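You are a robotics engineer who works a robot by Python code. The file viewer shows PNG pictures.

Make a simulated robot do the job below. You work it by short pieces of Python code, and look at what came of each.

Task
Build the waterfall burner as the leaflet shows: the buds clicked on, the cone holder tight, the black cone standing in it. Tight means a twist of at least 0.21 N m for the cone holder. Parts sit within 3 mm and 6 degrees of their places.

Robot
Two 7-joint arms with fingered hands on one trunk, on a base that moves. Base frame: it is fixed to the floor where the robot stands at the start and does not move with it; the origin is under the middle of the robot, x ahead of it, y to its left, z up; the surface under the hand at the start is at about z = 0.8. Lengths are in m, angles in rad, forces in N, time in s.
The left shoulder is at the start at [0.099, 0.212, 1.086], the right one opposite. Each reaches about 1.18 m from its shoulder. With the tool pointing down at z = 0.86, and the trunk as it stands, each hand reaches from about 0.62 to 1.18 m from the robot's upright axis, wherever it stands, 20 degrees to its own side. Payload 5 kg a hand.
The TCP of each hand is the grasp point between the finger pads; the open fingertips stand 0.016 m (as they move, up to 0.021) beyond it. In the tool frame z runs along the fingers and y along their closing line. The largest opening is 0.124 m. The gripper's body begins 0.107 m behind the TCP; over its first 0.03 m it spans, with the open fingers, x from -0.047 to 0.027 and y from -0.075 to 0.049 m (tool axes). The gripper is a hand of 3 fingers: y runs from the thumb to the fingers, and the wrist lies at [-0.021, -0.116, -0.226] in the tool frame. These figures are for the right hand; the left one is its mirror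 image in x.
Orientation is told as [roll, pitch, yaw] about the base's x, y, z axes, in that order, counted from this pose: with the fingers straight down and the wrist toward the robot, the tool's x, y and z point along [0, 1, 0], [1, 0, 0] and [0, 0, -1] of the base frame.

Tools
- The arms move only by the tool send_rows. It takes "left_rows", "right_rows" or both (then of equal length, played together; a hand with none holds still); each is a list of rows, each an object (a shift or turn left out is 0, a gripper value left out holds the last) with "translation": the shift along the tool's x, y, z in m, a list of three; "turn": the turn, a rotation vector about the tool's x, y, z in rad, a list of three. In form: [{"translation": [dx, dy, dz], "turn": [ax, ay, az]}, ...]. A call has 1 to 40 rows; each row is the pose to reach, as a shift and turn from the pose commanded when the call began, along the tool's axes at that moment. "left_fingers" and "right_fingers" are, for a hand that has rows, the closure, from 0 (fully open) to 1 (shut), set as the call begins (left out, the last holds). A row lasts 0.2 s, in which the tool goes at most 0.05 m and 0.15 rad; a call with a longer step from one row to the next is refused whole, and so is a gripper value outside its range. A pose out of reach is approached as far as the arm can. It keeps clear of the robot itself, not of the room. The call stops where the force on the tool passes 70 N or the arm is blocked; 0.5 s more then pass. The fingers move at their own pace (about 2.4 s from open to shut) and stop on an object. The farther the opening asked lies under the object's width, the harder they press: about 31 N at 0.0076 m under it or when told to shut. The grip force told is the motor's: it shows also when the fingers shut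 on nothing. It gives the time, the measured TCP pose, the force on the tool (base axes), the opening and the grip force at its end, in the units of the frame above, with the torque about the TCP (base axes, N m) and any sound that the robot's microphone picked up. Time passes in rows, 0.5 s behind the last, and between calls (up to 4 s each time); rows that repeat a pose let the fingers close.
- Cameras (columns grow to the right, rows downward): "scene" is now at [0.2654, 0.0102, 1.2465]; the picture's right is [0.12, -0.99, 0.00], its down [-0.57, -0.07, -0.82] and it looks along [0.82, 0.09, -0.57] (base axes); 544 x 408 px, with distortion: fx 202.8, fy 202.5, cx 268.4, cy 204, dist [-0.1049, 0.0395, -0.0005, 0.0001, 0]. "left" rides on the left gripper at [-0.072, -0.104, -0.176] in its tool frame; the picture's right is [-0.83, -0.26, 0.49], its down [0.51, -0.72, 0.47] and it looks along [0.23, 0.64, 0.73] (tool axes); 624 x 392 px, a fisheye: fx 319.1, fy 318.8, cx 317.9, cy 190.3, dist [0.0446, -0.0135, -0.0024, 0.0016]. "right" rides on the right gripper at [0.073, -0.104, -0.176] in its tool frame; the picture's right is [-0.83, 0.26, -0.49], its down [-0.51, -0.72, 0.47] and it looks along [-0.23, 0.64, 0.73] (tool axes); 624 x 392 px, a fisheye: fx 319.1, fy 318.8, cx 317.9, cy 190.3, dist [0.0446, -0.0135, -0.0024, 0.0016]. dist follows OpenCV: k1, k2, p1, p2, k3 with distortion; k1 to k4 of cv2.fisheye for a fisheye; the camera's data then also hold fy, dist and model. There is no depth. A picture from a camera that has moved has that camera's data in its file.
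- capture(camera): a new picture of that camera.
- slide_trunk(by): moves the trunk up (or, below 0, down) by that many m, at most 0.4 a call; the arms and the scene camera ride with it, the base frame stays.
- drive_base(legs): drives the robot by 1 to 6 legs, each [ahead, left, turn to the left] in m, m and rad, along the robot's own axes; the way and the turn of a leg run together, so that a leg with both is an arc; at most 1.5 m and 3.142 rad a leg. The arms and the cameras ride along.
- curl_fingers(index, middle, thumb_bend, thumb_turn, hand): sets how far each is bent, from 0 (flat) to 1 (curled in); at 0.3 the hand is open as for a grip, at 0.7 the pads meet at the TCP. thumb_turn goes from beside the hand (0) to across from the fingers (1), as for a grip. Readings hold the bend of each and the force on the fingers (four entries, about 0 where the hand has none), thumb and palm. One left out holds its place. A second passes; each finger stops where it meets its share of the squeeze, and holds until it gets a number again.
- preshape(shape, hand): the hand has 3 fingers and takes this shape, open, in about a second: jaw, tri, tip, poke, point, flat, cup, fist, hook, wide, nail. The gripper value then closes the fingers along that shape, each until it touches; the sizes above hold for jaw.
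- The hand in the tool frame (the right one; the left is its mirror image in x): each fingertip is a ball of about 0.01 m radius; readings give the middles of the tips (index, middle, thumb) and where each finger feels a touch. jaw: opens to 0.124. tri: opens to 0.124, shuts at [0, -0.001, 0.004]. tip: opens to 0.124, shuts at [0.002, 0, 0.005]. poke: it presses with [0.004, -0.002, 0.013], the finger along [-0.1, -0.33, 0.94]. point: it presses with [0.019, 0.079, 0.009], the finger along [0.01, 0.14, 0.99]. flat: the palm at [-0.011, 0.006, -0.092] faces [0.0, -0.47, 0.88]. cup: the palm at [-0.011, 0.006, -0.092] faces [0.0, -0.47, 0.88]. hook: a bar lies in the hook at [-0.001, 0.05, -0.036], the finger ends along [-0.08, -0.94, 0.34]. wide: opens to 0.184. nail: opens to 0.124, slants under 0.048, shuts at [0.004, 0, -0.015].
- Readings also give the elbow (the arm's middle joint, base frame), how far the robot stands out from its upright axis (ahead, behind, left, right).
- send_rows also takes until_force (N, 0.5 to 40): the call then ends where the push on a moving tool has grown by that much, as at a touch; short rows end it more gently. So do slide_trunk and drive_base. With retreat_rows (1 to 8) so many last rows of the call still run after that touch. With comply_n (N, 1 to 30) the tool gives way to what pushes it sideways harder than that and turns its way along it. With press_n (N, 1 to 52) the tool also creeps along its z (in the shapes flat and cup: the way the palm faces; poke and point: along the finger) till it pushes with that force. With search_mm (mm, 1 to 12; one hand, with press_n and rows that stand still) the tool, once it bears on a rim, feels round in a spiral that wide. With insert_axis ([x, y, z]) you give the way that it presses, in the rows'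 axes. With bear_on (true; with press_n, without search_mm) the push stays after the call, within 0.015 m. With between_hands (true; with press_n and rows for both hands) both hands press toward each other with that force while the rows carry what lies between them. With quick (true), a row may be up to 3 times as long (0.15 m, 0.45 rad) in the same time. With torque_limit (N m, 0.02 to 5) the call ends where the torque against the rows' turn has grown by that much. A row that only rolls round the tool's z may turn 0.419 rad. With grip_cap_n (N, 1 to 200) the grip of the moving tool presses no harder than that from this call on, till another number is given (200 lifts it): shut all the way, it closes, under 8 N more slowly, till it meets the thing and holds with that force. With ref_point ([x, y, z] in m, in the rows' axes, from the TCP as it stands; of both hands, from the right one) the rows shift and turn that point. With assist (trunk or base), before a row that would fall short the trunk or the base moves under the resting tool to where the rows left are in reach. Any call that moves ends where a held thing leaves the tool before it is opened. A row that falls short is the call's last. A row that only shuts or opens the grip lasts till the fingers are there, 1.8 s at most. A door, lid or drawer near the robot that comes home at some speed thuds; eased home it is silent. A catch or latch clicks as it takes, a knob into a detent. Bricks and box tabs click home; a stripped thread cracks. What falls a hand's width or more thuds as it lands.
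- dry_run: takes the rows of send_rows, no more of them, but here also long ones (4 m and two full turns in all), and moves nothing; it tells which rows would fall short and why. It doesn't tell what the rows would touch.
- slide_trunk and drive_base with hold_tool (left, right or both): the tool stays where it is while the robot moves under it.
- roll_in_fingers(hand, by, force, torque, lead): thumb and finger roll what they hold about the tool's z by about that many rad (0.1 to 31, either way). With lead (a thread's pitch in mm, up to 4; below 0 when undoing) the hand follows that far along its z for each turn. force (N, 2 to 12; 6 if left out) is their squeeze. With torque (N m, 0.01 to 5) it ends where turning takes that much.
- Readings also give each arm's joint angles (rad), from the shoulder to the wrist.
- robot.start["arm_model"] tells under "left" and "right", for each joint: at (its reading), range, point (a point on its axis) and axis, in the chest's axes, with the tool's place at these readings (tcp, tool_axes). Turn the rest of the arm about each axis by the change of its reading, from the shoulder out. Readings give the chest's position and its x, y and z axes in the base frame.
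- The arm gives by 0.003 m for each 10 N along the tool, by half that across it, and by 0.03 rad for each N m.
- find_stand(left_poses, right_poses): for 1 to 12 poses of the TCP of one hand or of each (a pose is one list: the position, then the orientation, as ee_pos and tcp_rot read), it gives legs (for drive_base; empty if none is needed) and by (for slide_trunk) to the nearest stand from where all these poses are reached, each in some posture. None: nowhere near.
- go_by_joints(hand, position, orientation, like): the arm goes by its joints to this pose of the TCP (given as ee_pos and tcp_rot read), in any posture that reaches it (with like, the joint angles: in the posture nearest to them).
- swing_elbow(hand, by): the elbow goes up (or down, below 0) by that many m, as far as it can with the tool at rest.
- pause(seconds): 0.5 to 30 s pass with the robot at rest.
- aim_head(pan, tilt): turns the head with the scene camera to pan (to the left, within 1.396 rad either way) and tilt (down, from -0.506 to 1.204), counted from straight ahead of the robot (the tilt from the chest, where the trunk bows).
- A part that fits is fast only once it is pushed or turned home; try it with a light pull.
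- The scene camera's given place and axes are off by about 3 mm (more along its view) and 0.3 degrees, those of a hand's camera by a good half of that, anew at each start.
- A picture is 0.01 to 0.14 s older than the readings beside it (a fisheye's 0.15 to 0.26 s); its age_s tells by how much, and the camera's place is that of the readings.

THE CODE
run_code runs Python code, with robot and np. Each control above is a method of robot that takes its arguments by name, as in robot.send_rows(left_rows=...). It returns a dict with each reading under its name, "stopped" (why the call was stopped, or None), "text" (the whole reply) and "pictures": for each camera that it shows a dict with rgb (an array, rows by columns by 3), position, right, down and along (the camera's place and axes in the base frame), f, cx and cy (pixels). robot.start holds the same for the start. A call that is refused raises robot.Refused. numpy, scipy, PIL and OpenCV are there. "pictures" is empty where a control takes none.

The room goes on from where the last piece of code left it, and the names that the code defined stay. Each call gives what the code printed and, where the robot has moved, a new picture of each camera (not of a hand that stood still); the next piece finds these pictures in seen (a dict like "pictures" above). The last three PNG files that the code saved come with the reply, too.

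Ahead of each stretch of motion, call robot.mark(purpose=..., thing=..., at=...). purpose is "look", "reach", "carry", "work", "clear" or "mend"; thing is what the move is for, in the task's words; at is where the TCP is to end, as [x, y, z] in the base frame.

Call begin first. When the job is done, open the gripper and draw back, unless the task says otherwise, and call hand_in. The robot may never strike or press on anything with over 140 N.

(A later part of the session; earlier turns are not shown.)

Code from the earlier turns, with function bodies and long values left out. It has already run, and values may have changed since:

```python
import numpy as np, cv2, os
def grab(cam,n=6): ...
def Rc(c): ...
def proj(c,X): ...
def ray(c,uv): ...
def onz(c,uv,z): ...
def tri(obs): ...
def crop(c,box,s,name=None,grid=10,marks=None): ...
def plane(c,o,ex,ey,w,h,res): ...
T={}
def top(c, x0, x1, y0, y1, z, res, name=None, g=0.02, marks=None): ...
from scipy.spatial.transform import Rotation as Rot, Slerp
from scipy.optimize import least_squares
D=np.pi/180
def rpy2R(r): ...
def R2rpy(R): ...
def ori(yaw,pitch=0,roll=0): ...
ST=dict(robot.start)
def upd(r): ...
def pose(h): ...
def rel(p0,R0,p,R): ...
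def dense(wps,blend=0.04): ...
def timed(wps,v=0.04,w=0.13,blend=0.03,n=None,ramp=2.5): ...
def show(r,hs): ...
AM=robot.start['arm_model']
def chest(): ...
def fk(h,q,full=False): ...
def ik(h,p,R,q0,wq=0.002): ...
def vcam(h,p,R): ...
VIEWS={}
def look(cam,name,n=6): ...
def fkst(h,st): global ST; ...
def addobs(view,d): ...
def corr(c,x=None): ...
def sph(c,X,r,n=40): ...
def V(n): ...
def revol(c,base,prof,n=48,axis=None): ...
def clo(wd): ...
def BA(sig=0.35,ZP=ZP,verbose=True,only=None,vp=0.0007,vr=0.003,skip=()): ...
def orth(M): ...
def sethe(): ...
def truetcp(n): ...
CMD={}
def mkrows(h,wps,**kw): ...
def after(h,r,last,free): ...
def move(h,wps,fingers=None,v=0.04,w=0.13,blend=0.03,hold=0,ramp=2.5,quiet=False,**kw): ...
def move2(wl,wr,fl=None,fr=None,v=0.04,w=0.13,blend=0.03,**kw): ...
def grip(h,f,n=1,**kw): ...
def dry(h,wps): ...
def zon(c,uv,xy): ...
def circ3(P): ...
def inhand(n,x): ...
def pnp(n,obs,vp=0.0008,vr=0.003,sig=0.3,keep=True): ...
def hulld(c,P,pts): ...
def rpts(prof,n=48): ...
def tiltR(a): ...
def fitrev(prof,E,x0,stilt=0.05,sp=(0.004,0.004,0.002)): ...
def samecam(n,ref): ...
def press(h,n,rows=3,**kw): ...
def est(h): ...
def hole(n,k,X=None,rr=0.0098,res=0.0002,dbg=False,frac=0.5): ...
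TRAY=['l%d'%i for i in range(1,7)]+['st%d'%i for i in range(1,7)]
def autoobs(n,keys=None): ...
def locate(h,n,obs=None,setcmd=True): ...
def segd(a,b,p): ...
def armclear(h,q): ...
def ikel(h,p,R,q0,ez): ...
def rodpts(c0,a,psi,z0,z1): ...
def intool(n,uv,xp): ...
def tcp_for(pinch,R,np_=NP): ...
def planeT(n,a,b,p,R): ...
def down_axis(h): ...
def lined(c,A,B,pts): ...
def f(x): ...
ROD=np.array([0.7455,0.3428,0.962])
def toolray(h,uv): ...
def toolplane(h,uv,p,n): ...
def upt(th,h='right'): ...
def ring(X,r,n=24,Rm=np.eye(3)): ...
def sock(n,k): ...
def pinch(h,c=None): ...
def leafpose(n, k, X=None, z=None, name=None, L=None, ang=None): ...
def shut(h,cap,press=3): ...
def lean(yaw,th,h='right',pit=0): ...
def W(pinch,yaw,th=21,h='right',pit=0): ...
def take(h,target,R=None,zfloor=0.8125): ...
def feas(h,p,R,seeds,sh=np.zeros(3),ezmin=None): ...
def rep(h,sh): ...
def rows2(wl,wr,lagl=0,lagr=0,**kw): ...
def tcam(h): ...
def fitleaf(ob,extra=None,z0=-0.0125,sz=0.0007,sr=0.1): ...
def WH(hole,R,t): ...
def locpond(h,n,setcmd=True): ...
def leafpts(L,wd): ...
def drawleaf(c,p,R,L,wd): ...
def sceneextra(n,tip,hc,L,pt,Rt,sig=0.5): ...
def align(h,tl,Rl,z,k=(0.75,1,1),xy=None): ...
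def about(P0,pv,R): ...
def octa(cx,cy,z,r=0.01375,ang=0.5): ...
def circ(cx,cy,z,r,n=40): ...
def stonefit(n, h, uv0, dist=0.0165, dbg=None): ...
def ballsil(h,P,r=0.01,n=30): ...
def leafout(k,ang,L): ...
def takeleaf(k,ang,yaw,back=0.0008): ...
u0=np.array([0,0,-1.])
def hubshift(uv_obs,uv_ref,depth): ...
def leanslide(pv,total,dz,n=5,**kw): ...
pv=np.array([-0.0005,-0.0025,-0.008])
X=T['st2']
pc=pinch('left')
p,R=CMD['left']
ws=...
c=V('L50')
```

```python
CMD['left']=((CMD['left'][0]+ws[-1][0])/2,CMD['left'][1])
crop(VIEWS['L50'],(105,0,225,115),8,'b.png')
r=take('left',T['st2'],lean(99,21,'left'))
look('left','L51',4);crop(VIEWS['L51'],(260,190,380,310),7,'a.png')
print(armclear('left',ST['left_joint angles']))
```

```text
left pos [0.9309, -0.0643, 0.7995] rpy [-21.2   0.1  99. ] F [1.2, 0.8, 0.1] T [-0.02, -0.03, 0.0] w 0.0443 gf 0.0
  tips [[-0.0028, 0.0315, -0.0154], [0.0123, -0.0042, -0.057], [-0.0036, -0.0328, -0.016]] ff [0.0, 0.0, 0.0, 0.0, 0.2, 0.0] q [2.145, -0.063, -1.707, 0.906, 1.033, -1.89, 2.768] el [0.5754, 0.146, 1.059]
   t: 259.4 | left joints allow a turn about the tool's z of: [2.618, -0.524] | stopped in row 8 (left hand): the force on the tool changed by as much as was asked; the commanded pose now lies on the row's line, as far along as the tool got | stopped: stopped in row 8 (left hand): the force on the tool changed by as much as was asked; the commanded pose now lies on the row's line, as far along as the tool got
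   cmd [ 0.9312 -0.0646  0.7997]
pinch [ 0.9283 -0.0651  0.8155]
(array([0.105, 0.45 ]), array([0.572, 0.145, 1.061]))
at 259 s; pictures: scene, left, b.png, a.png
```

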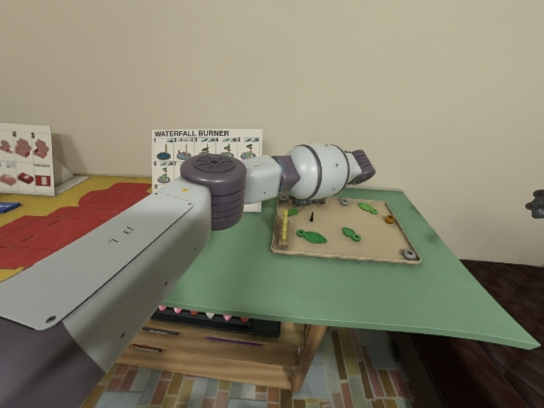

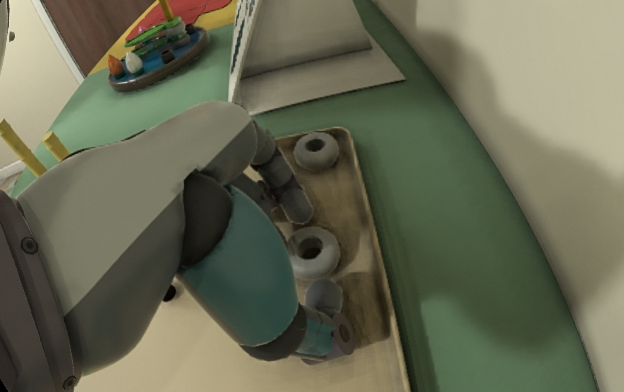

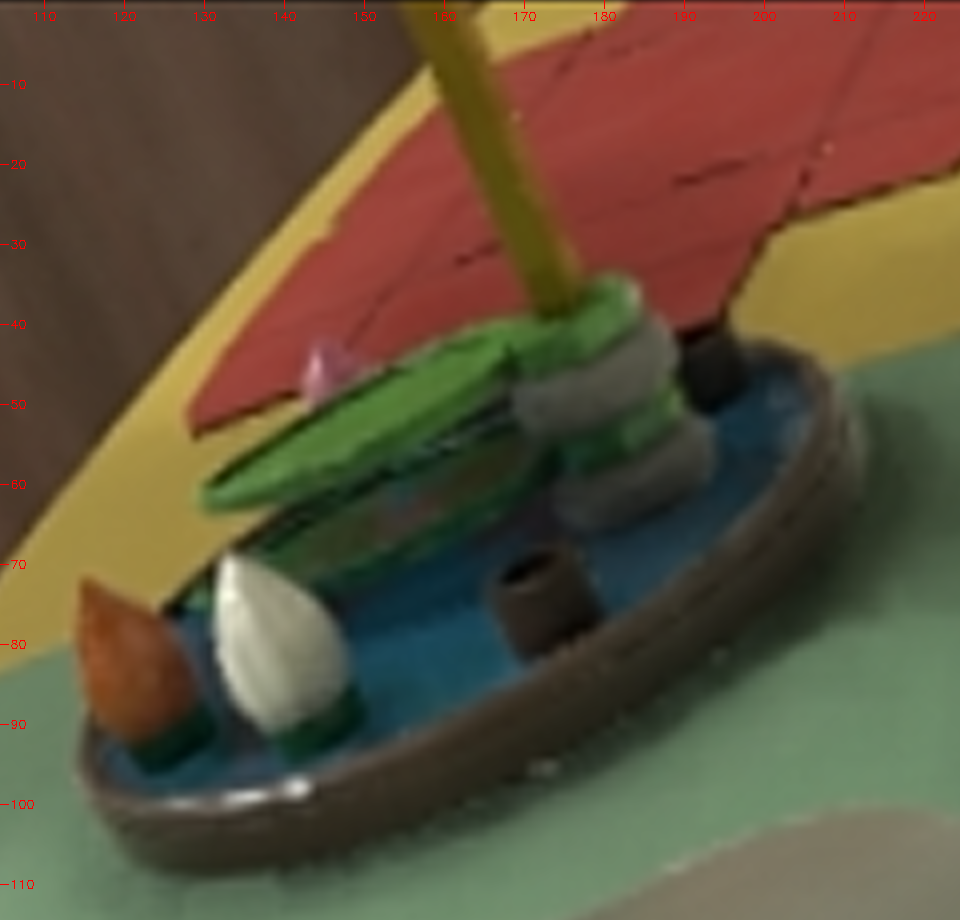

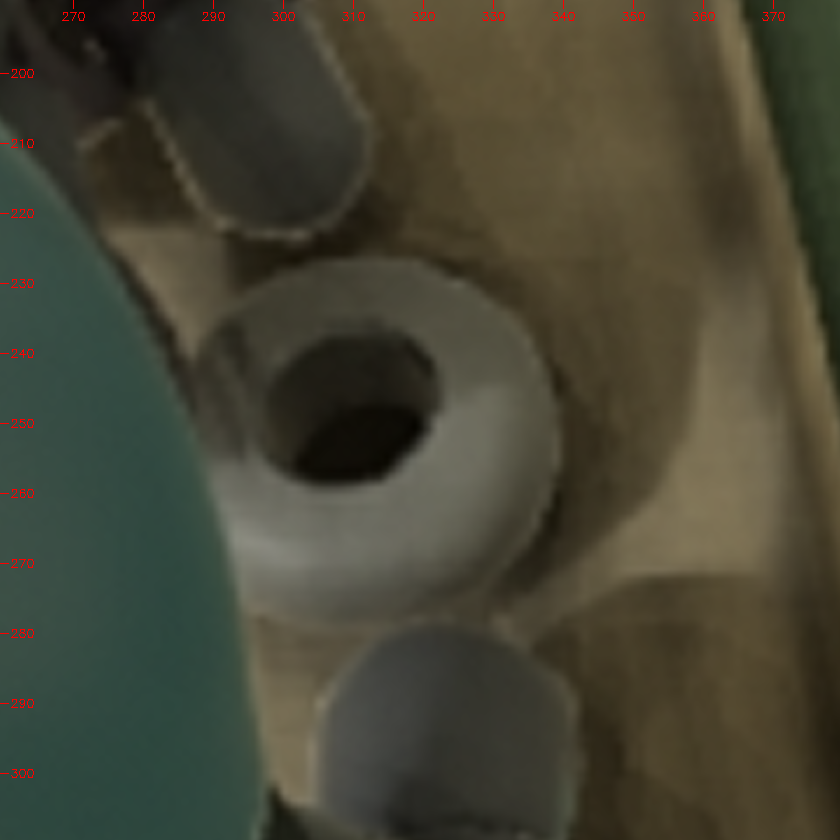

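```python
r=shut('left',6)
robot.mark(purpose='carry',thing='third stone',at=[0.7455,0.3428,0.857])
p,R=CMD['left']
r=move('left',[(p+[0,0,0.03],R)],v=0.008,ramp=1.5)
look('left','L52',4);crop(VIEWS['L52'],(270,205,360,295),9,'a.png');print(r['left_touch'])
```

```text
left pos [0.9303, -0.0652, 0.7985] rpy [-21.3   0.1  99.2] F [-0.3, 0.9, 2.9] T [-0.07, -0.04, -0.01] w 0.0299 gf 4.5
  tips [[-0.0056, 0.0225, -0.0156], [0.0129, -0.0036, -0.0663], [-0.0027, -0.0265, -0.0168]] ff [2.4, 0.0, 0.1, 0.0, 5.2, 0.1] q [2.143, -0.063, -1.705, 0.906, 1.031, -1.888, 2.77] el [0.5702, 0.1439, 1.0619]
   t: 261.5 | left_mean force: [-0.34, 0.04, 2.35] | left_touch: [[-0.0039, 0.0154, -0.0149], -, [0.0003, -0.0208, -0.0098]] | right_mean force: [-0.13, -0.47, 0.01] | left joints allow a turn about the tool's z of: [2.618, -0.524] | stopped: None
left pos [0.9315, -0.0656, 0.8276] rpy [-21.2  -0.1  98.9] F [0.0, -0.2, 0.2] T [0.04, 0.01, 0.0] w 0.0287 gf 2.8
  tips [[-0.0036, 0.0224, -0.0151], [0.0124, -0.0035, -0.0643], [-0.0037, -0.0265, -0.0159]] ff [3.3, 0.0, 0.0, 0.0, 3.2, 0.0] q [2.169, -0.058, -1.682, 0.916, 1.031, -1.92, 2.752] el [0.5716, 0.1495, 1.0747]
   t: 263.0 | left_touch: [[-0.0041, 0.0145, -0.0144], -, [-0.0021, -0.0183, -0.0145]] | left joints allow a turn about the tool's z of: [2.618, -0.349] | stopped: None
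   cmd [ 0.9312 -0.065   0.8292]
[[-0.0041, 0.0145, -0.0144], None, [-0.0021, -0.0183, -0.0145]]
at 263 s; pictures: scene, left, a.png
```

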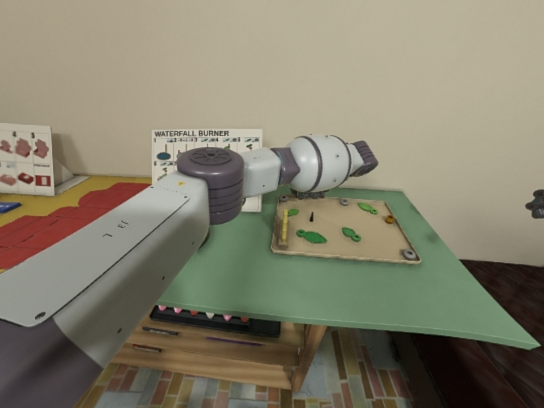

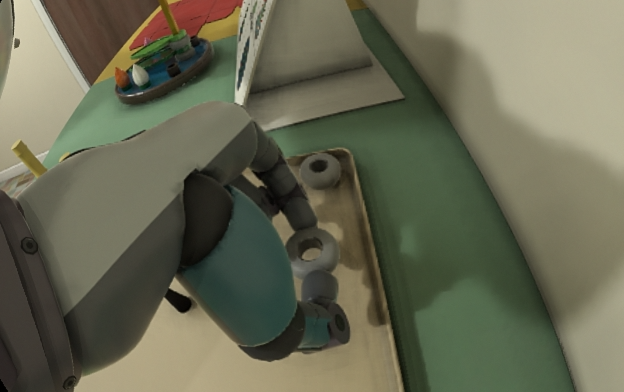

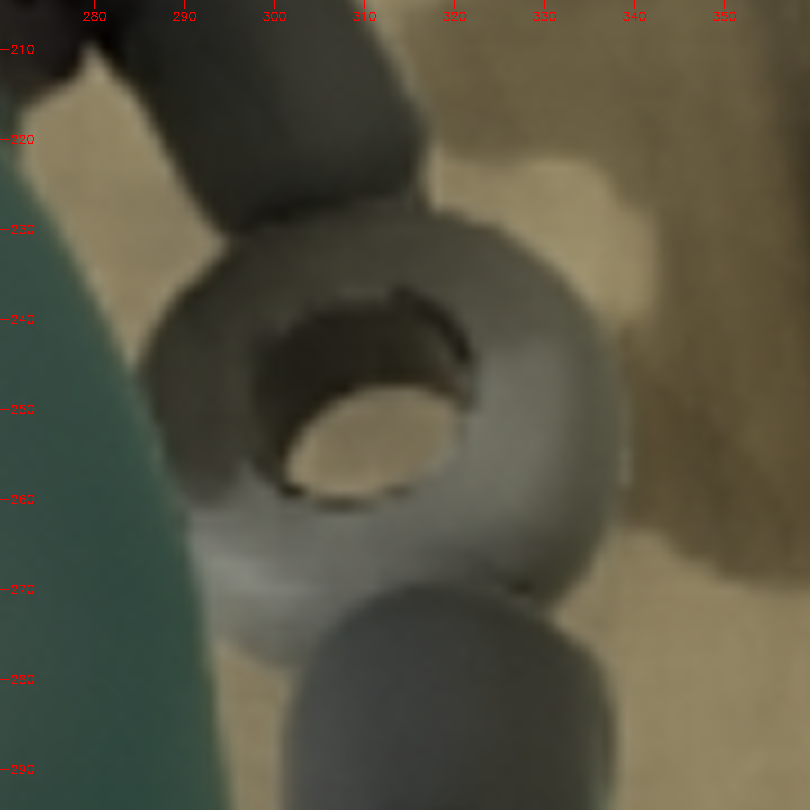

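```python
TRAY.remove('st2')
def stonec(uv,h='left'):
    tp=np.array(ST[h+'_fingertips']);o,v=toolray(h,uv);ym=(tp[0,1]+tp[2,1])/2-0.0005
    a=o+v*((ym-o[1])/v[1]);b=o+v*((-0.0115-o[2])/v[2]);return (a+2*b)/3
tc=stonec((312,253));print(tc.round(4))
Rr=lean(30,21,'left');p,R=CMD['left']
ws=[(p+[0,0,0.06],R),WH([0.89,0.0,1.0],lean(88,21,'left'),tc),WH([0.755,0.29,1.005],lean(34,21,'left'),tc),WH([ROD[0],ROD[1],0.981],Rr,tc)]
print(dry('left',ws+[WH([ROD[0],ROD[1],0.86],Rr,tc)]))
r=move('left',ws,v=0.034,blend=0.03)
look('left','L53',4);pe,Re=est('left');pt,Rt=truetcp('L53');print('centre est',(pe+Re@tc).round(4),'cam',(pt+Rt@tc).round(4))
crop(VIEWS['L53'],(270,205,400,345),6,'a.png',marks=proj(V('L53'),np.vstack([circ(*ROD[:2],0.962,0.0036,12),circ(*T['sockR'],0.0057,16)])))
```

```text
[-0.0025 -0.0021 -0.0118]
every row is in reach
left fingertips at the last pose, as now bent (base frame): [[0.766, 0.354, 0.861], [0.725, 0.37, 0.901], [0.722, 0.33, 0.861]]
left pos [0.7451, 0.3421, 0.9654] rpy [-21.1   0.2  30.7] F [0.2, 0.1, 0.4] T [0.0, 0.04, 0.0] w 0.0281 gf 2.8
  tips [[-0.0042, 0.0229, -0.0143], [0.0128, -0.0045, -0.0679], [-0.0039, -0.0274, -0.0176]] ff [3.6, 0.0, 0.1, 0.1, 3.5, 0.0] q [2.47, 1.285, -1.705, 2.084, 1.115, -1.196, 1.55] el [0.2616, 0.6578, 1.1305]
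   t: 267.3 | left_touch: [[-0.0052, 0.0157, -0.0135], -, [-0.0027, -0.0179, -0.0156]] | left joints allow a turn about the tool's z of: [4.014, -1.745] | stopped: None
   cmd [0.7483 0.3422 0.9691]
centre est [0.7426 0.3424 0.9779] cam [0.7422 0.3435 0.9771]
at 267 s; pictures: scene, left, a.png
```

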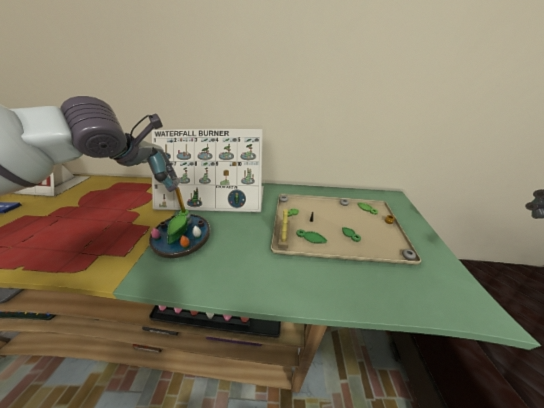

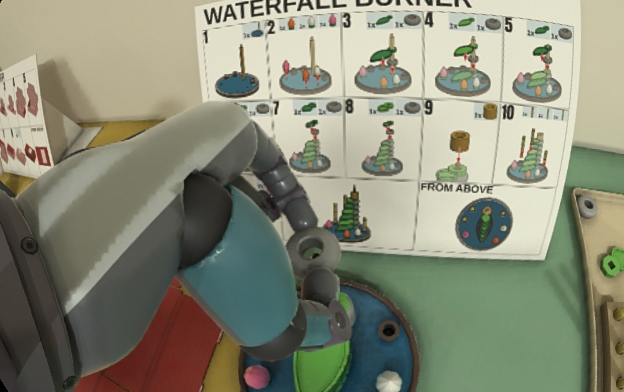

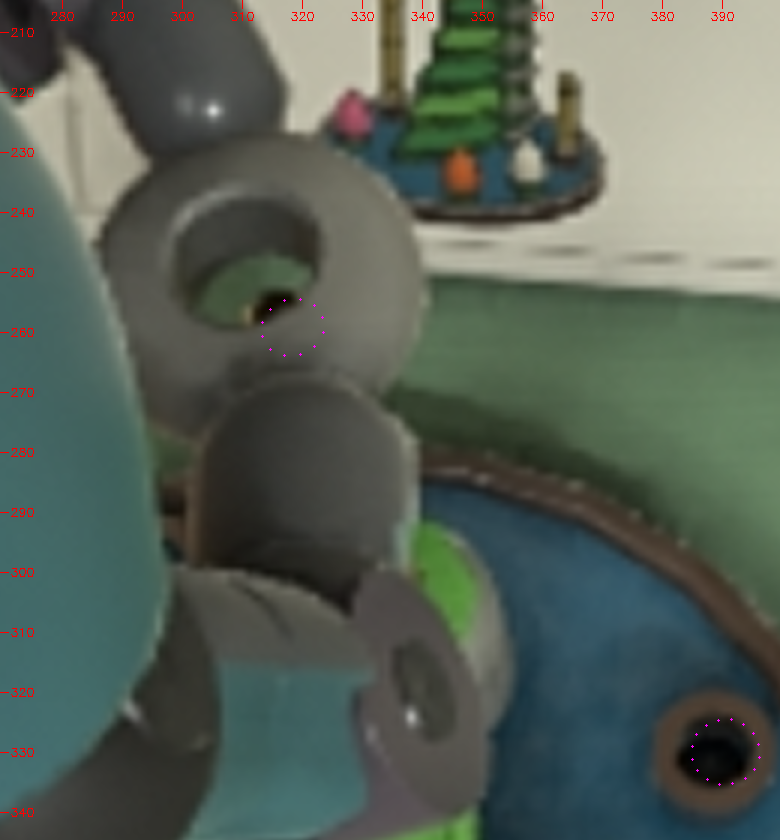

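```python
p,R=CMD['left'];d=np.array([0.0022,0.0002,0])
r=move('left',[(p+d+[0,0,-0.005],R),(p+d+[0,0,-0.02],R)],v=0.005,blend=0.003,ramp=1.5,until_force=3)
look('left','L54',4);pe,Re=est('left');print('centre est',(pe+Re@tc).round(4))
crop(VIEWS['L54'],(270,205,360,295),9,'a.png',marks=proj(tcam('left'),np.array([tc+upt(21,'left')*z for z in (0.007,0.003,0,-0.007)])))
```

```text
left pos [0.748, 0.3417, 0.9457] rpy [-21.1   0.2  30.7] F [0.7, -0.2, -0.7] T [-0.03, 0.04, -0.01] w 0.0282 gf 3.2
  tips [[-0.0042, 0.0229, -0.0143], [0.0131, -0.0035, -0.0656], [-0.0039, -0.0274, -0.0176]] ff [3.6, 0.1, 0.0, 0.1, 3.6, 0.0] q [2.436, 1.283, -1.712, 2.08, 1.082, -1.169, 1.566] el [0.2639, 0.6622, 1.1265]
   t: 268.8 | left_touch: [[-0.0044, 0.0166, -0.0136], -, [-0.0029, -0.0179, -0.0157]] | left joints allow a turn about the tool's z of: [4.014, -1.745] | stopped: None
   cmd [0.7505 0.3424 0.9491]
centre est [0.7462 0.3424 0.9582]
at 269 s; pictures: scene, left, a.png
```

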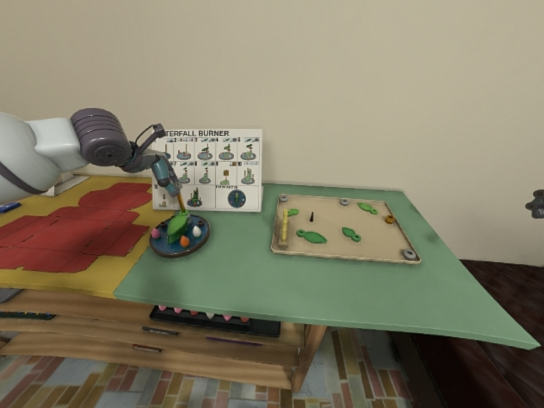

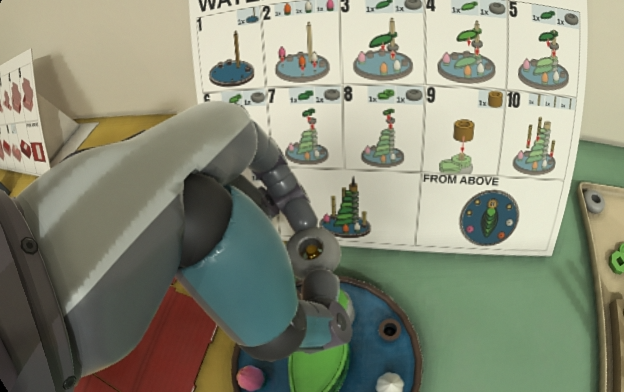

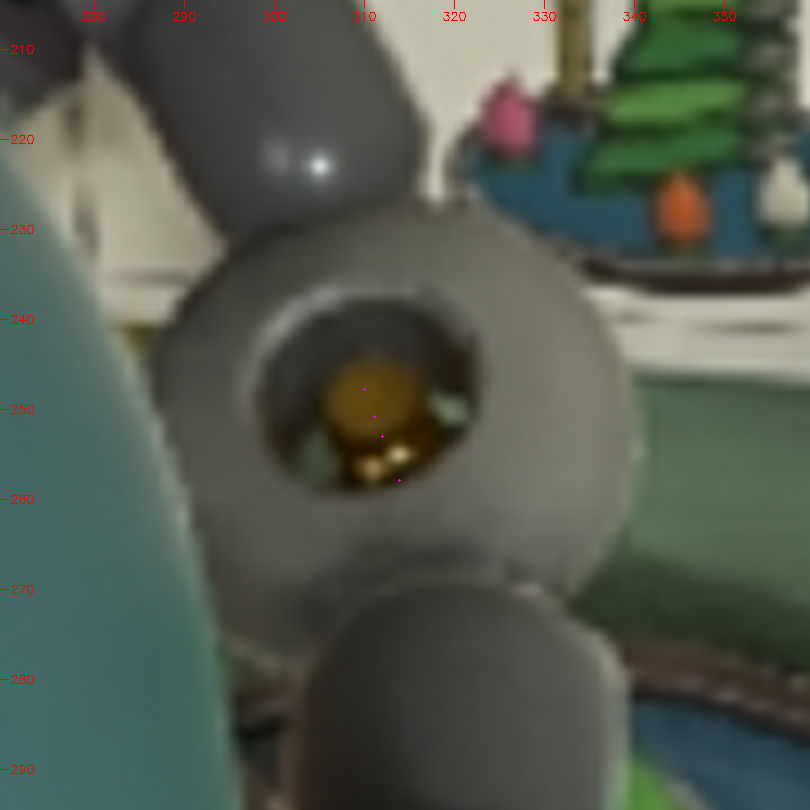

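```python
p,R=CMD['left'];d=np.array([0.0003,0.0002,0])
r=move('left',[(p+d+[0,0,-0.002],R),(p+d+[0,0,-0.097],R)],v=0.005,blend=0.001,ramp=1.5,until_force=6,comply_n=1.2)
p,R=CMD['left'];print('centre',(p+R@tc).round(4))
look('left','L55',4);crop(VIEWS['L55'],(250,190,390,330),6,'a.png')
```

```text
left pos [0.7504, 0.3413, 0.8552] rpy [-21.1   0.2  30.7] F [-0.6, 0.0, 1.3] T [0.01, 0.0, 0.03] w 0.0283 gf 3.8
  tips [[-0.0042, 0.0229, -0.0143], [0.0131, -0.0035, -0.0656], [-0.0039, -0.0274, -0.0176]] ff [3.8, 0.0, 0.0, 0.0, 4.7, 0.0] q [2.274, 1.283, -1.733, 2.084, 0.916, -1.065, 1.653] el [0.2676, 0.6619, 1.0975]
   t: 273.5 | left_touch: [[-0.0039, 0.0152, -0.014], -, [-0.0046, -0.0182, -0.0171]] | left joints allow a turn about the tool's z of: [0.873, -1.745] | stopped in row 21 (left hand): the force on the tool changed by as much as was asked; the commanded pose now lies on the row's line, as far along as the tool got | stopped: stopped in row 21 (left hand): the force on the tool changed by as much as was asked; the commanded pose now lies on the row's line, as far along as the tool got
   cmd [0.7507 0.3413 0.8557]
centre [0.7478 0.3419 0.8676]
at 274 s; pictures: scene, left, a.png
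```

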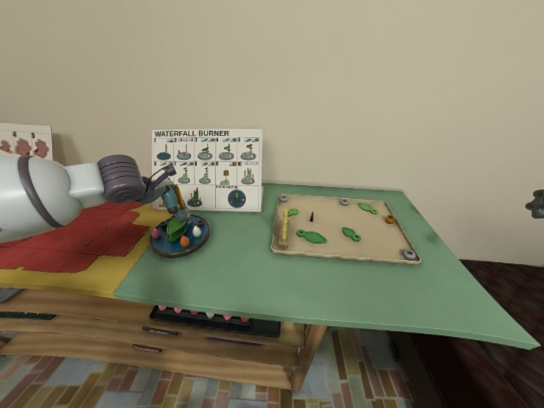

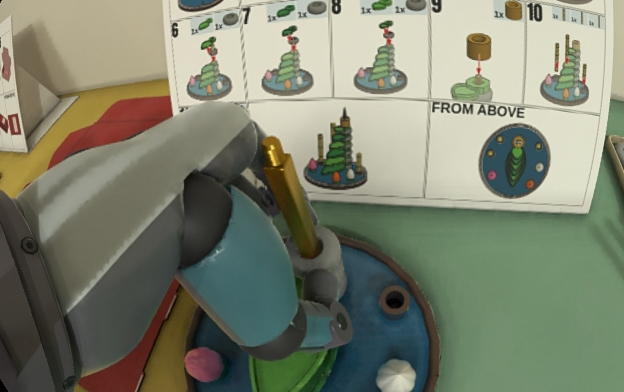

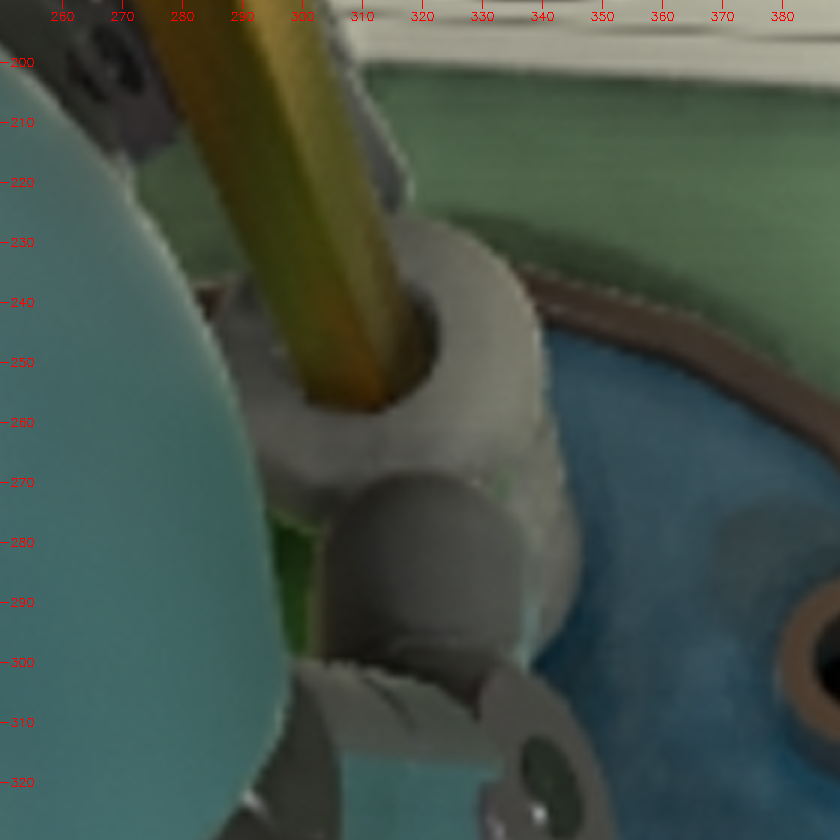

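```python
robot.mark(purpose='clear',thing='third stone',at=[0.75,0.341,1.0])
p,R=CMD['left']
r=move('left',[(p+[0,0,0.001],R)],fingers=clo(0.043),v=0.005,hold=1)
X=T['l3'];a3=np.arctan2(*(T['l3tip']-X)[[1,0]])/D;print(X,T['l3tip'],a3, T['rackc'],T['rackct'],T['hL'],T['hM'],T['hS'])
pc=pinch('left');p,R=CMD['left'];y3=a3-90
ws=[(p+[0,0,1.015-pc[2]],R),W([0.76,0.22,1.02],-35,12,'left'),W([0.76,0.08,1.02],-110,7,'left'),W([X[0]+0.003,X[1]-0.02,1.0],y3+8,7,'left',-2),W([X[0],X[1]-0.012,0.93],y3,7,'left',-2),W([X[0],X[1],0.842],y3,7,'left',-2)]
print(dry('left',ws+[W([X[0],X[1],0.814],y3,7,'left',-2)]))
def simpath(h,ws,q0=None,v=0.04,w=0.13,every=3,blend=0.03):
    q=np.array(ST[h+'_joint angles'] if q0 is None else q0);rg=np.array(AM[h]['range'])
    tr=timed([CMD[h]]+list(ws),v=v,w=w,blend=blend)
    for i,(p,R) in enumerate(tr):
        qp=q.copy()
        def f(x):
            a,B,J=fk(h,x,True);m=np.minimum(x-rg[:,0],rg[:,1]-x)
            return np.r_[a-p,0.3*Rot.from_matrix(B@R.T).as_rotvec(),0.002*(x-qp),0.004*np.maximum(0,0.3-m)]
        s=least_squares(f,np.clip(q,rg[:,0]+.005,rg[:,1]-.005),bounds=(rg[:,0],rg[:,1]),max_nfev=30);q=s.x
        if i%every==0 or i==len(tr)-1: print(i,p.round(3),q.round(2),round(np.linalg.norm(s.fun[:6]),4),'clr',armclear(h,q))
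    return q
q=simpath('left',ws+[W([X[0],X[1],0.814],y3,7,'left',-2)])
```

```text
left pos [0.7503, 0.3412, 0.8554] rpy [-21.1   0.3  30.7] F [-0.7, -0.6, 0.1] T [-0.01, -0.02, 0.01] w 0.0458 gf 0.2
  tips [[-0.0035, 0.032, -0.0154], [0.0131, -0.0053, -0.0576], [-0.0031, -0.0358, -0.0168]] ff [0.0, 0.0, 0.1, 0.0, 0.2, 0.0] q [2.274, 1.283, -1.733, 2.084, 0.918, -1.065, 1.653] el [0.269, 0.6612, 1.0972]
   t: 275.3 | left joints allow a turn about the tool's z of: [0.873, -1.745] | stopped: None
   cmd [0.7507 0.3413 0.8567]
[ 0.75204155 -0.04001425  0.81010791] [ 0.72826539 -0.11683851  0.79841515] -107.1966457931101 [ 6.86014492e-01 -5.67674155e-04  8.01388446e-01] [ 6.87108557e-01 -8.49295664e-05  8.13180109e-01] [0.7015296  0.0124072  0.81782232] [0.74216694 0.01334962 0.81740546] [0.78238437 0.01277828 0.81702157]
left hand would fall short: row 4, 5, 6, 7 (row 4: joint 1, 3, 7 at its end (1 is at the shoulder); short by 0.022 m and 0.768 rad; another posture of the arm reaches the last pose; with assist the robot looks for a place from which the rows are in reach)
left fingertips at the last pose, as now bent (base frame): [[0.725, -0.03, 0.814], [0.756, -0.061, 0.853], [0.79, -0.05, 0.814]]
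0 [0.751 0.341 0.865] [ 2.29  1.29 -1.73  2.09  0.93 -1.07  1.63] 0.0 clr (array([0.396, 1.   ]), array([0.267, 0.661, 1.101]))
3 [0.751 0.341 0.967] [ 2.42  1.28 -1.65  2.07  1.11 -1.2   1.53] 0.0 clr (array([0.441, 1.   ]), array([0.267, 0.66 , 1.127]))
6 [0.753 0.306 1.001] [ 2.45  1.24 -1.61  2.01  1.31 -1.11  1.15] 0.0 clr (array([0.46, 1.  ]), array([0.281, 0.653, 1.137]))
9 [0.756 0.265 1.002] [ 2.42  1.17 -1.58  1.92  1.54 -1.03  0.69] 0.0 clr (array([0.453, 1.   ]), array([0.311, 0.639, 1.14 ]))
12 [0.759 0.224 1.004] [ 2.38  1.07 -1.53  1.8   1.77 -1.06  0.24] 0.0 clr (array([0.439, 1.   ]), array([0.355, 0.614, 1.14 ]))
15 [0.76  0.183 1.004] [ 2.32  0.96 -1.47  1.69  1.97 -1.15 -0.19] 0.0 clr (array([0.42, 1.  ]), array([0.4  , 0.582, 1.133]))
18 [0.76  0.142 1.004] [ 2.28  0.82 -1.42  1.56  2.11 -1.31 -0.55] 0.0 clr (array([0.397, 1.   ]), array([0.449, 0.538, 1.126]))
21 [0.761 0.1   1.004] [ 2.26  0.67 -1.38  1.43  2.18 -1.5  -0.87] 0.0 clr (array([0.371, 0.901]), array([0.495, 0.48 , 1.123]))
24 [0.76  0.06  1.001] [ 2.25  0.51 -1.38  1.29  2.22 -1.7  -1.16] 0.0 clr (array([0.336, 0.755]), array([0.533, 0.413, 1.123]))
27 [0.758 0.021 0.996] [ 2.36  0.35 -1.58  1.15  2.35 -1.83 -1.53] 0.0 clr (array([0.307, 0.679]), array([0.554, 0.344, 1.164]))
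30 [ 0.756 -0.019  0.99 ] [ 2.51  0.17 -1.9   1.04  2.53 -1.91 -1.96] 0.0 clr (array([0.296, 0.641]), array([0.557, 0.259, 1.227]))
33 [ 0.754 -0.057  0.98 ] [ 2.61 -0.02 -2.16  0.97  2.6  -1.97 -2.4 ] 0.0 clr (array([0.295, 0.61 ]), array([0.544, 0.171, 1.265]))
36 [ 0.751 -0.046  0.866] [ 2.55 -0.06 -2.3   1.06  2.54 -1.82 -2.6 ] 0.0 clr (array([0.214, 0.672]), array([0.553, 0.158, 1.235]))
39 [ 0.751 -0.041  0.798] [ 2.45 -0.05 -2.29  1.06  2.47 -1.76 -2.59] 0.0 clr (array([0.158, 0.648]), array([0.566, 0.163, 1.19 ]))
at 275 s; pictures: scene, left
```

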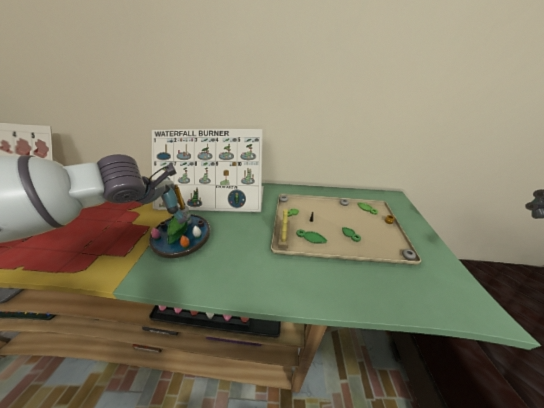

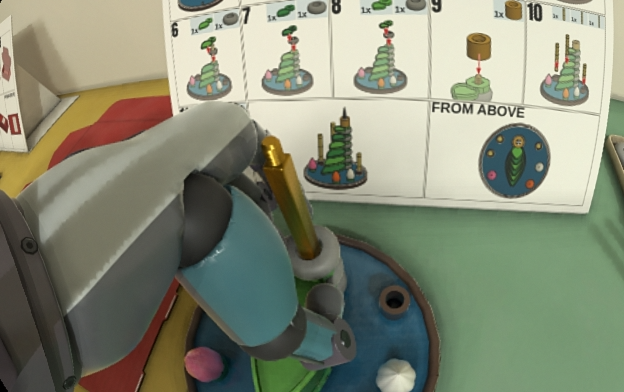

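```python
def unwrap(rows):
    out=[];prev=np.zeros(3)
    for r_ in rows:
        v=np.array(r_['turn'],float);n=np.linalg.norm(v)
        if n>1e-6:
            c=[v,v*(1-2*np.pi/n),v*(1+2*np.pi/n)];v=min(c,key=lambda x:np.linalg.norm(x-prev))
        out.append({'translation':r_['translation'],'turn':v.tolist()});prev=v
    return out
def mkrows(h,wps,**kw):
    p0,R0=CMD[h]; return unwrap([rel(p0,R0,p,R) for p,R in timed([(p0,R0)]+list(wps),**kw)])
def dry(h,wps):
    p0,R0=CMD[h]
    return robot.dry_run(**{h+'_rows':unwrap([rel(p0,R0,p,R) for p,R in wps])})['text']
print(dry('left',ws+[W([X[0],X[1],0.814],y3,7,'left',-2)]))
rows=mkrows('left',ws,w=0.135);print(len(rows));print(robot.dry_run(left_rows=rows)['text'])
```

```text
every row is in reach
left fingertips at the last pose, as now bent (base frame): [[0.725, -0.03, 0.814], [0.756, -0.061, 0.853], [0.79, -0.05, 0.814]]
38
every row is in reach
left fingertips at the last pose, as now bent (base frame): [[0.725, -0.03, 0.842], [0.756, -0.061, 0.881], [0.79, -0.05, 0.842]]
at 275 s; pictures: scene
```

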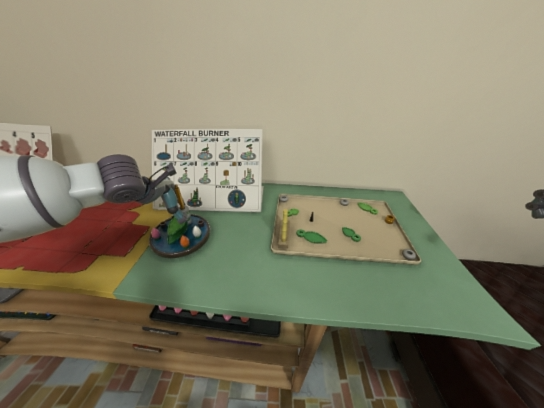

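```python
robot.mark(purpose='reach',thing='third leaf',at=[0.752,-0.04,0.80])
ws[-2]=W([X[0],X[1]-0.016,0.93],y3,7,'left',-2);ws[-1]=W([X[0],X[1]-0.005,0.846],y3,7,'left',-2)
r=move('left',ws,w=0.135)
locate('left','L56')
c=V('L56');top(c,0.70,0.80,-0.09,0.03,0.81,0.00015,'b.png',marks=leafout('l3',a3,0.084))
```

```text
left pos [0.756, -0.046, 0.8287] rpy [ -6.8  -2.1 163.5] F [-0.2, 0.2, 0.1] T [0.0, 0.01, 0.02] w 0.0438 gf 0.1
  tips [[-0.0035, 0.032, -0.0154], [0.0131, -0.0053, -0.0576], [-0.0027, -0.0324, -0.0174]] ff [0.0, 0.0, 0.0, 0.0, 0.0, 0.1] q [2.409, 0.005, -2.11, 1.037, 2.347, -1.868, -2.506] el [0.5731, 0.1825, 1.1739]
   t: 283.3 | left joints allow a turn about the tool's z of: [0.524, -2.269] | stopped: None
   cmd [ 0.7512 -0.0459  0.83  ]
['l3', 'l6']
L56 dx [-0.61 -1.43  0.14] [-0.24  0.13  0.02] res [-0.2 -0.2  0.1 -0. ]
true [ 0.7534 -0.0448  0.8291] [ -6.59  -2.41 163.34] est [ 0.7558 -0.0454  0.8292] [ -6.78  -2.16 163.48] cmd [ 0.7512 -0.0459  0.83  ] [ -7.   -2.  162.8]
at 283 s; pictures: scene, left, b.png
```

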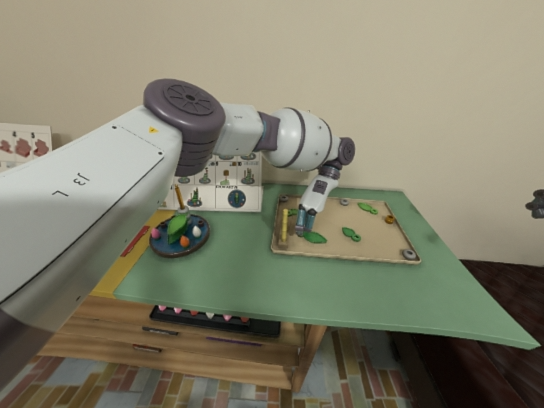

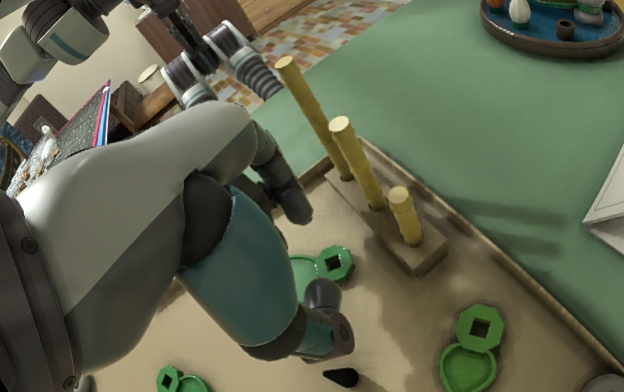

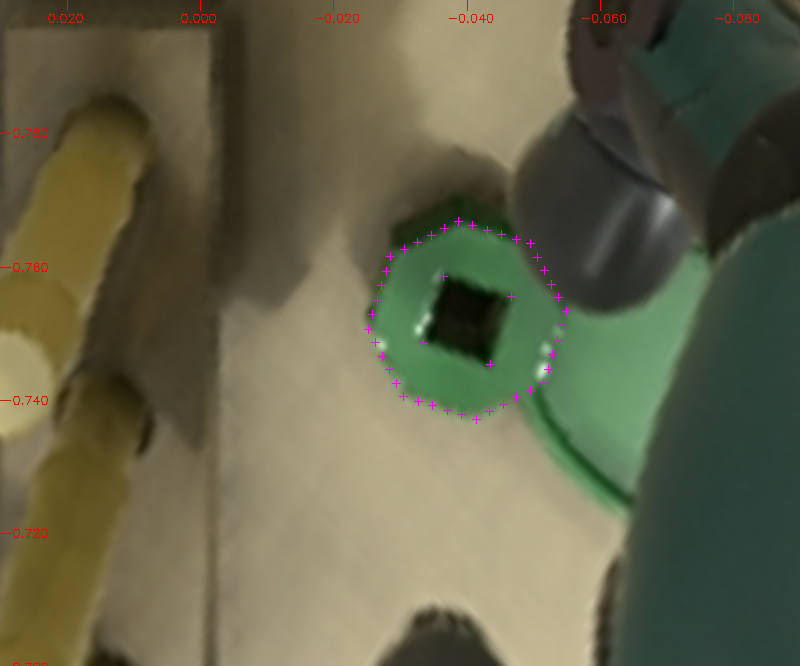

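```python
CMD['left']=((CMD['left'][0]+ws[-1][0])/2,CMD['left'][1])
d=np.array([np.cos(a3*D),np.sin(a3*D),0]);pf,Rf=W(np.r_[(T['l3']-d*0.0008)[:2],0.8143],y3,7,'left',-2)
cb=T['conebase'];print(cb,T['conetip'])
cone=np.vstack([circ(cb[0],cb[1],z,r_,12) for z,r_ in((0.802,0.006),(0.815,0.0045),(0.83,0.0025),(0.842,0.001))])
cane=np.vstack([circ(0.7015,0.0124,z,0.0055,10) for z in (0.82,0.85,0.88,0.90,0.932)])
ct=(cone-pf)@Rf;print(ct[::12].round(3),ct[:,1].max());kt=(cane-pf)@Rf;print(kt.reshape(5,10,3).mean(1).round(3))
for uv in((354,345),(346,356),(304,365)): print(uv,[toolplane('left',uv,np.array([0,0,z]),u0).round(3) for z in(-0.01,-0.02)])
crop(VIEWS['L56'],(200,50,420,392),3,'a.png',marks=proj(tcam('left'),np.vstack([ct,kt])))
```

```text
[ 0.82416023 -0.07736962  0.80261598] [ 0.82439092 -0.07731806  0.84174569]
[[ 0.011 -0.086 -0.008]
 [ 0.01  -0.084 -0.021]
 [ 0.009 -0.082 -0.036]
 [ 0.008 -0.08  -0.048]] -0.0744721763035942
[[-0.037  0.064 -0.015]
 [-0.041  0.065 -0.045]
 [-0.045  0.066 -0.075]
 [-0.047  0.067 -0.094]
 [-0.051  0.068 -0.126]]
(354, 345) [array([-0.009, -0.066, -0.01 ]), array([-0.013, -0.068, -0.02 ])]
(346, 356) [array([-0.003, -0.07 , -0.01 ]), array([-0.007, -0.072, -0.02 ])]
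(304, 365) [array([ 0.024, -0.066, -0.01 ]), array([ 0.018, -0.069, -0.02 ])]
at 283 s; pictures: a.png
```

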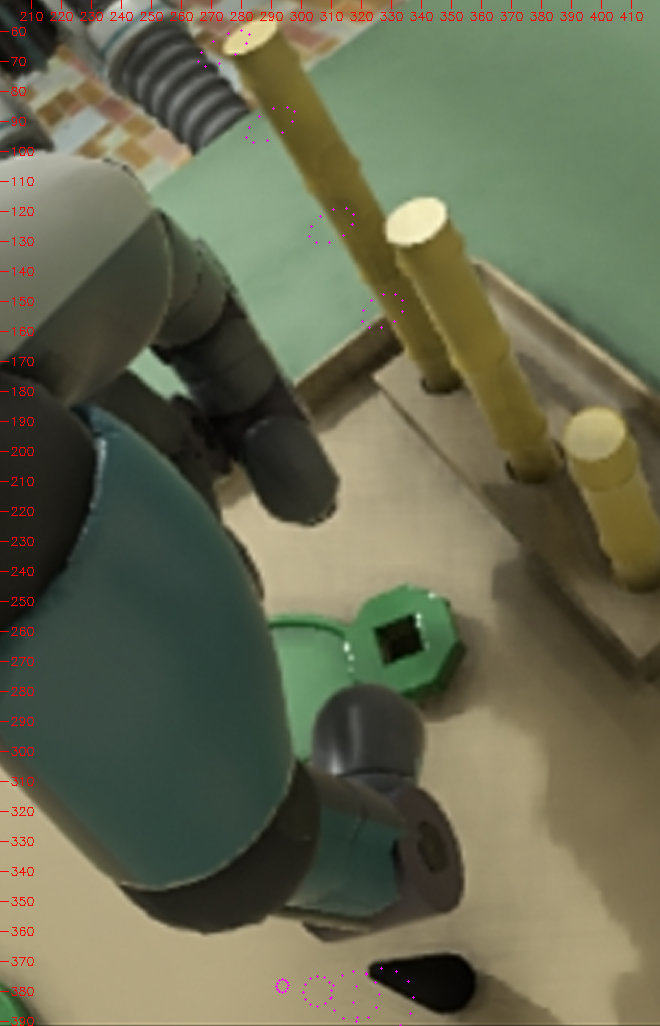

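```python
ey=np.array([np.cos(y3*D),np.sin(y3*D),0])
r=take('left',T['l3']-d*0.0008+ey*0.0015,lean(y3,7,'left',-2))
look('left','L57',4);crop(VIEWS['L57'],(260,190,380,392),5,'a.png')
```

```text
left pos [0.7547, -0.0393, 0.7992] rpy [ -6.9  -1.5 163.1] F [1.2, -0.4, 2.4] T [-0.03, -0.01, 0.06] w 0.0432 gf 0.1
  tips [[-0.0035, 0.032, -0.0154], [0.0131, -0.0053, -0.0576], [-0.0027, -0.0319, -0.016]] ff [0.0, 0.1, 0.0, 0.1, 1.6, 0.0] q [2.382, 0.01, -2.129, 1.052, 2.323, -1.822, -2.515] el [0.5716, 0.188, 1.1632]
   t: 285.8 | left_touch: [-, -, [0.0026, -0.0261, -0.0056]] | left joints allow a turn about the tool's z of: [0.698, -2.269] | stopped in row 10 (left hand): the force on the tool changed by as much as was asked; the commanded pose now lies on the row's line, as far along as the tool got | stopped: stopped in row 10 (left hand): the force on the tool changed by as much as was asked; the commanded pose now lies on the row's line, as far along as the tool got
   cmd [ 0.7542 -0.0392  0.7989]
pinch [ 0.755  -0.0382  0.8149]
at 286 s; pictures: scene, left, a.png
```

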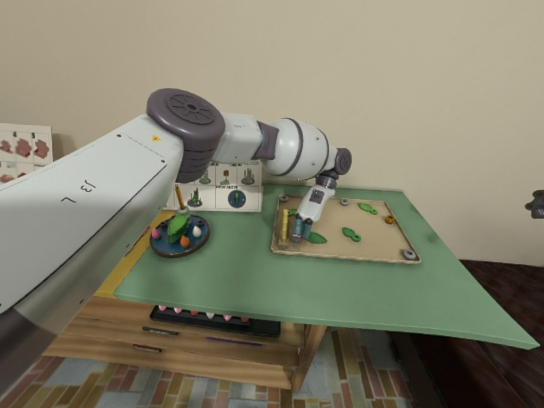

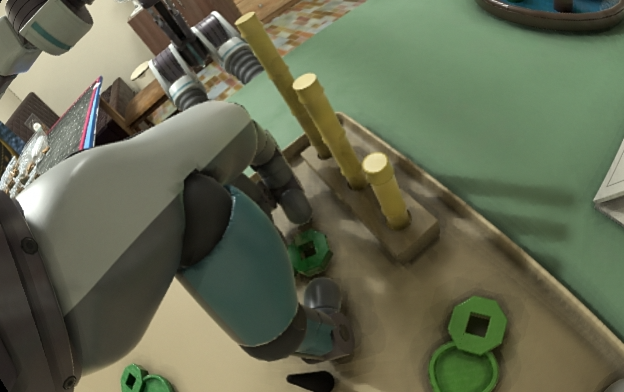

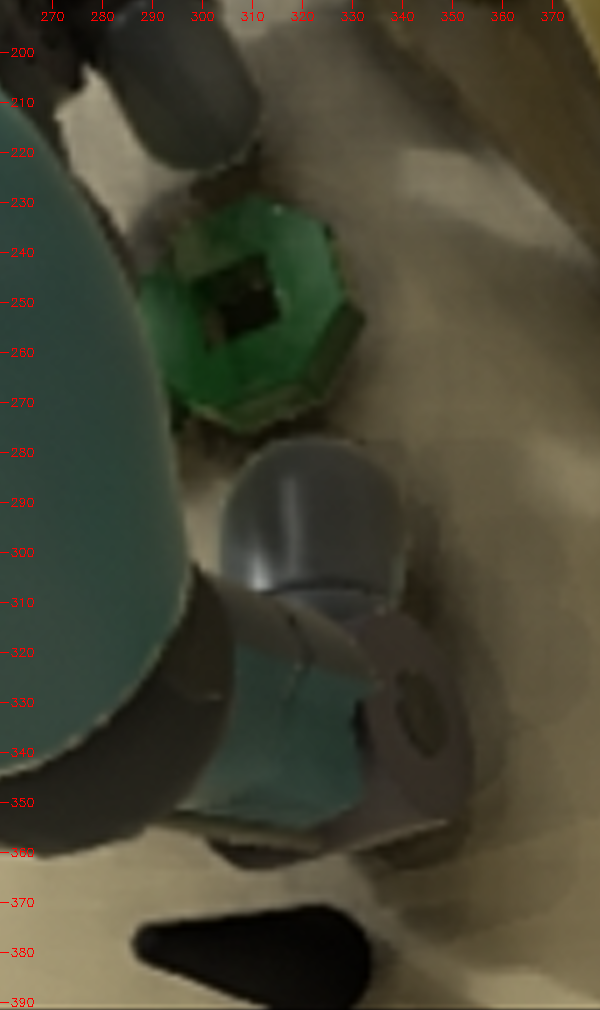

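```python
r=shut('left',12)
robot.mark(purpose='carry',thing='third leaf',at=[0.7455,0.3445,0.875])
p,R=CMD['left']
r=move('left',[(p+[0,-0.002,0.035],R)],v=0.008,ramp=1.5)
look('left','L58',4);crop(VIEWS['L58'],(270,205,350,290),10,'a.png')
look('scene','S15',4); VIEWS['S15']['dx']=np.zeros(6);crop(V('S15'),(270,195,350,255),10,'b.png')
```

```text
left pos [0.7526, -0.04, 0.7985] rpy [ -7.   -1.6 163.1] F [0.5, -0.7, 3.1] T [-0.01, 0.01, -0.02] w 0.0219 gf 12.4
  tips [[-0.0049, 0.0185, -0.015], [0.013, -0.0039, -0.0703], [-0.0028, -0.0227, -0.0169]] ff [9.4, 0.1, 0.0, 0.0, 10.4, 0.0] q [2.381, 0.009, -2.129, 1.051, 2.321, -1.824, -2.515] el [0.5736, 0.1837, 1.1595]
   t: 288.2 | left_mean force: [0.46, -0.39, 2.99] | left_touch: [[-0.0008, 0.0119, -0.0098], -, [-0.0018, -0.0148, -0.0121]] | right_mean force: [0.02, -0.14, -0.25] | left joints allow a turn about the tool's z of: [0.698, -2.269] | stopped: None
left pos [0.7517, -0.0409, 0.8328] rpy [ -7.   -1.6 163.1] F [-0.5, 0.4, 0.0] T [0.03, 0.03, 0.01] w 0.0214 gf 12.3
  tips [[-0.0048, 0.0193, -0.0146], [0.0139, -0.0035, -0.0712], [-0.003, -0.0229, -0.0153]] ff [8.7, 0.1, 0.1, 0.0, 8.5, 0.0] q [2.429, 0.019, -2.112, 1.072, 2.346, -1.855, -2.501] el [0.5684, 0.19, 1.182]
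   t: 289.8 | left_touch: [[-0.0015, 0.0122, -0.0076], -, [-0.0018, -0.015, -0.0121]] | left joints allow a turn about the tool's z of: [0.698, -2.269] | stopped: None
   cmd [ 0.7532 -0.0415  0.8334]
at 290 s; pictures: scene, left, a.png, b.png
```

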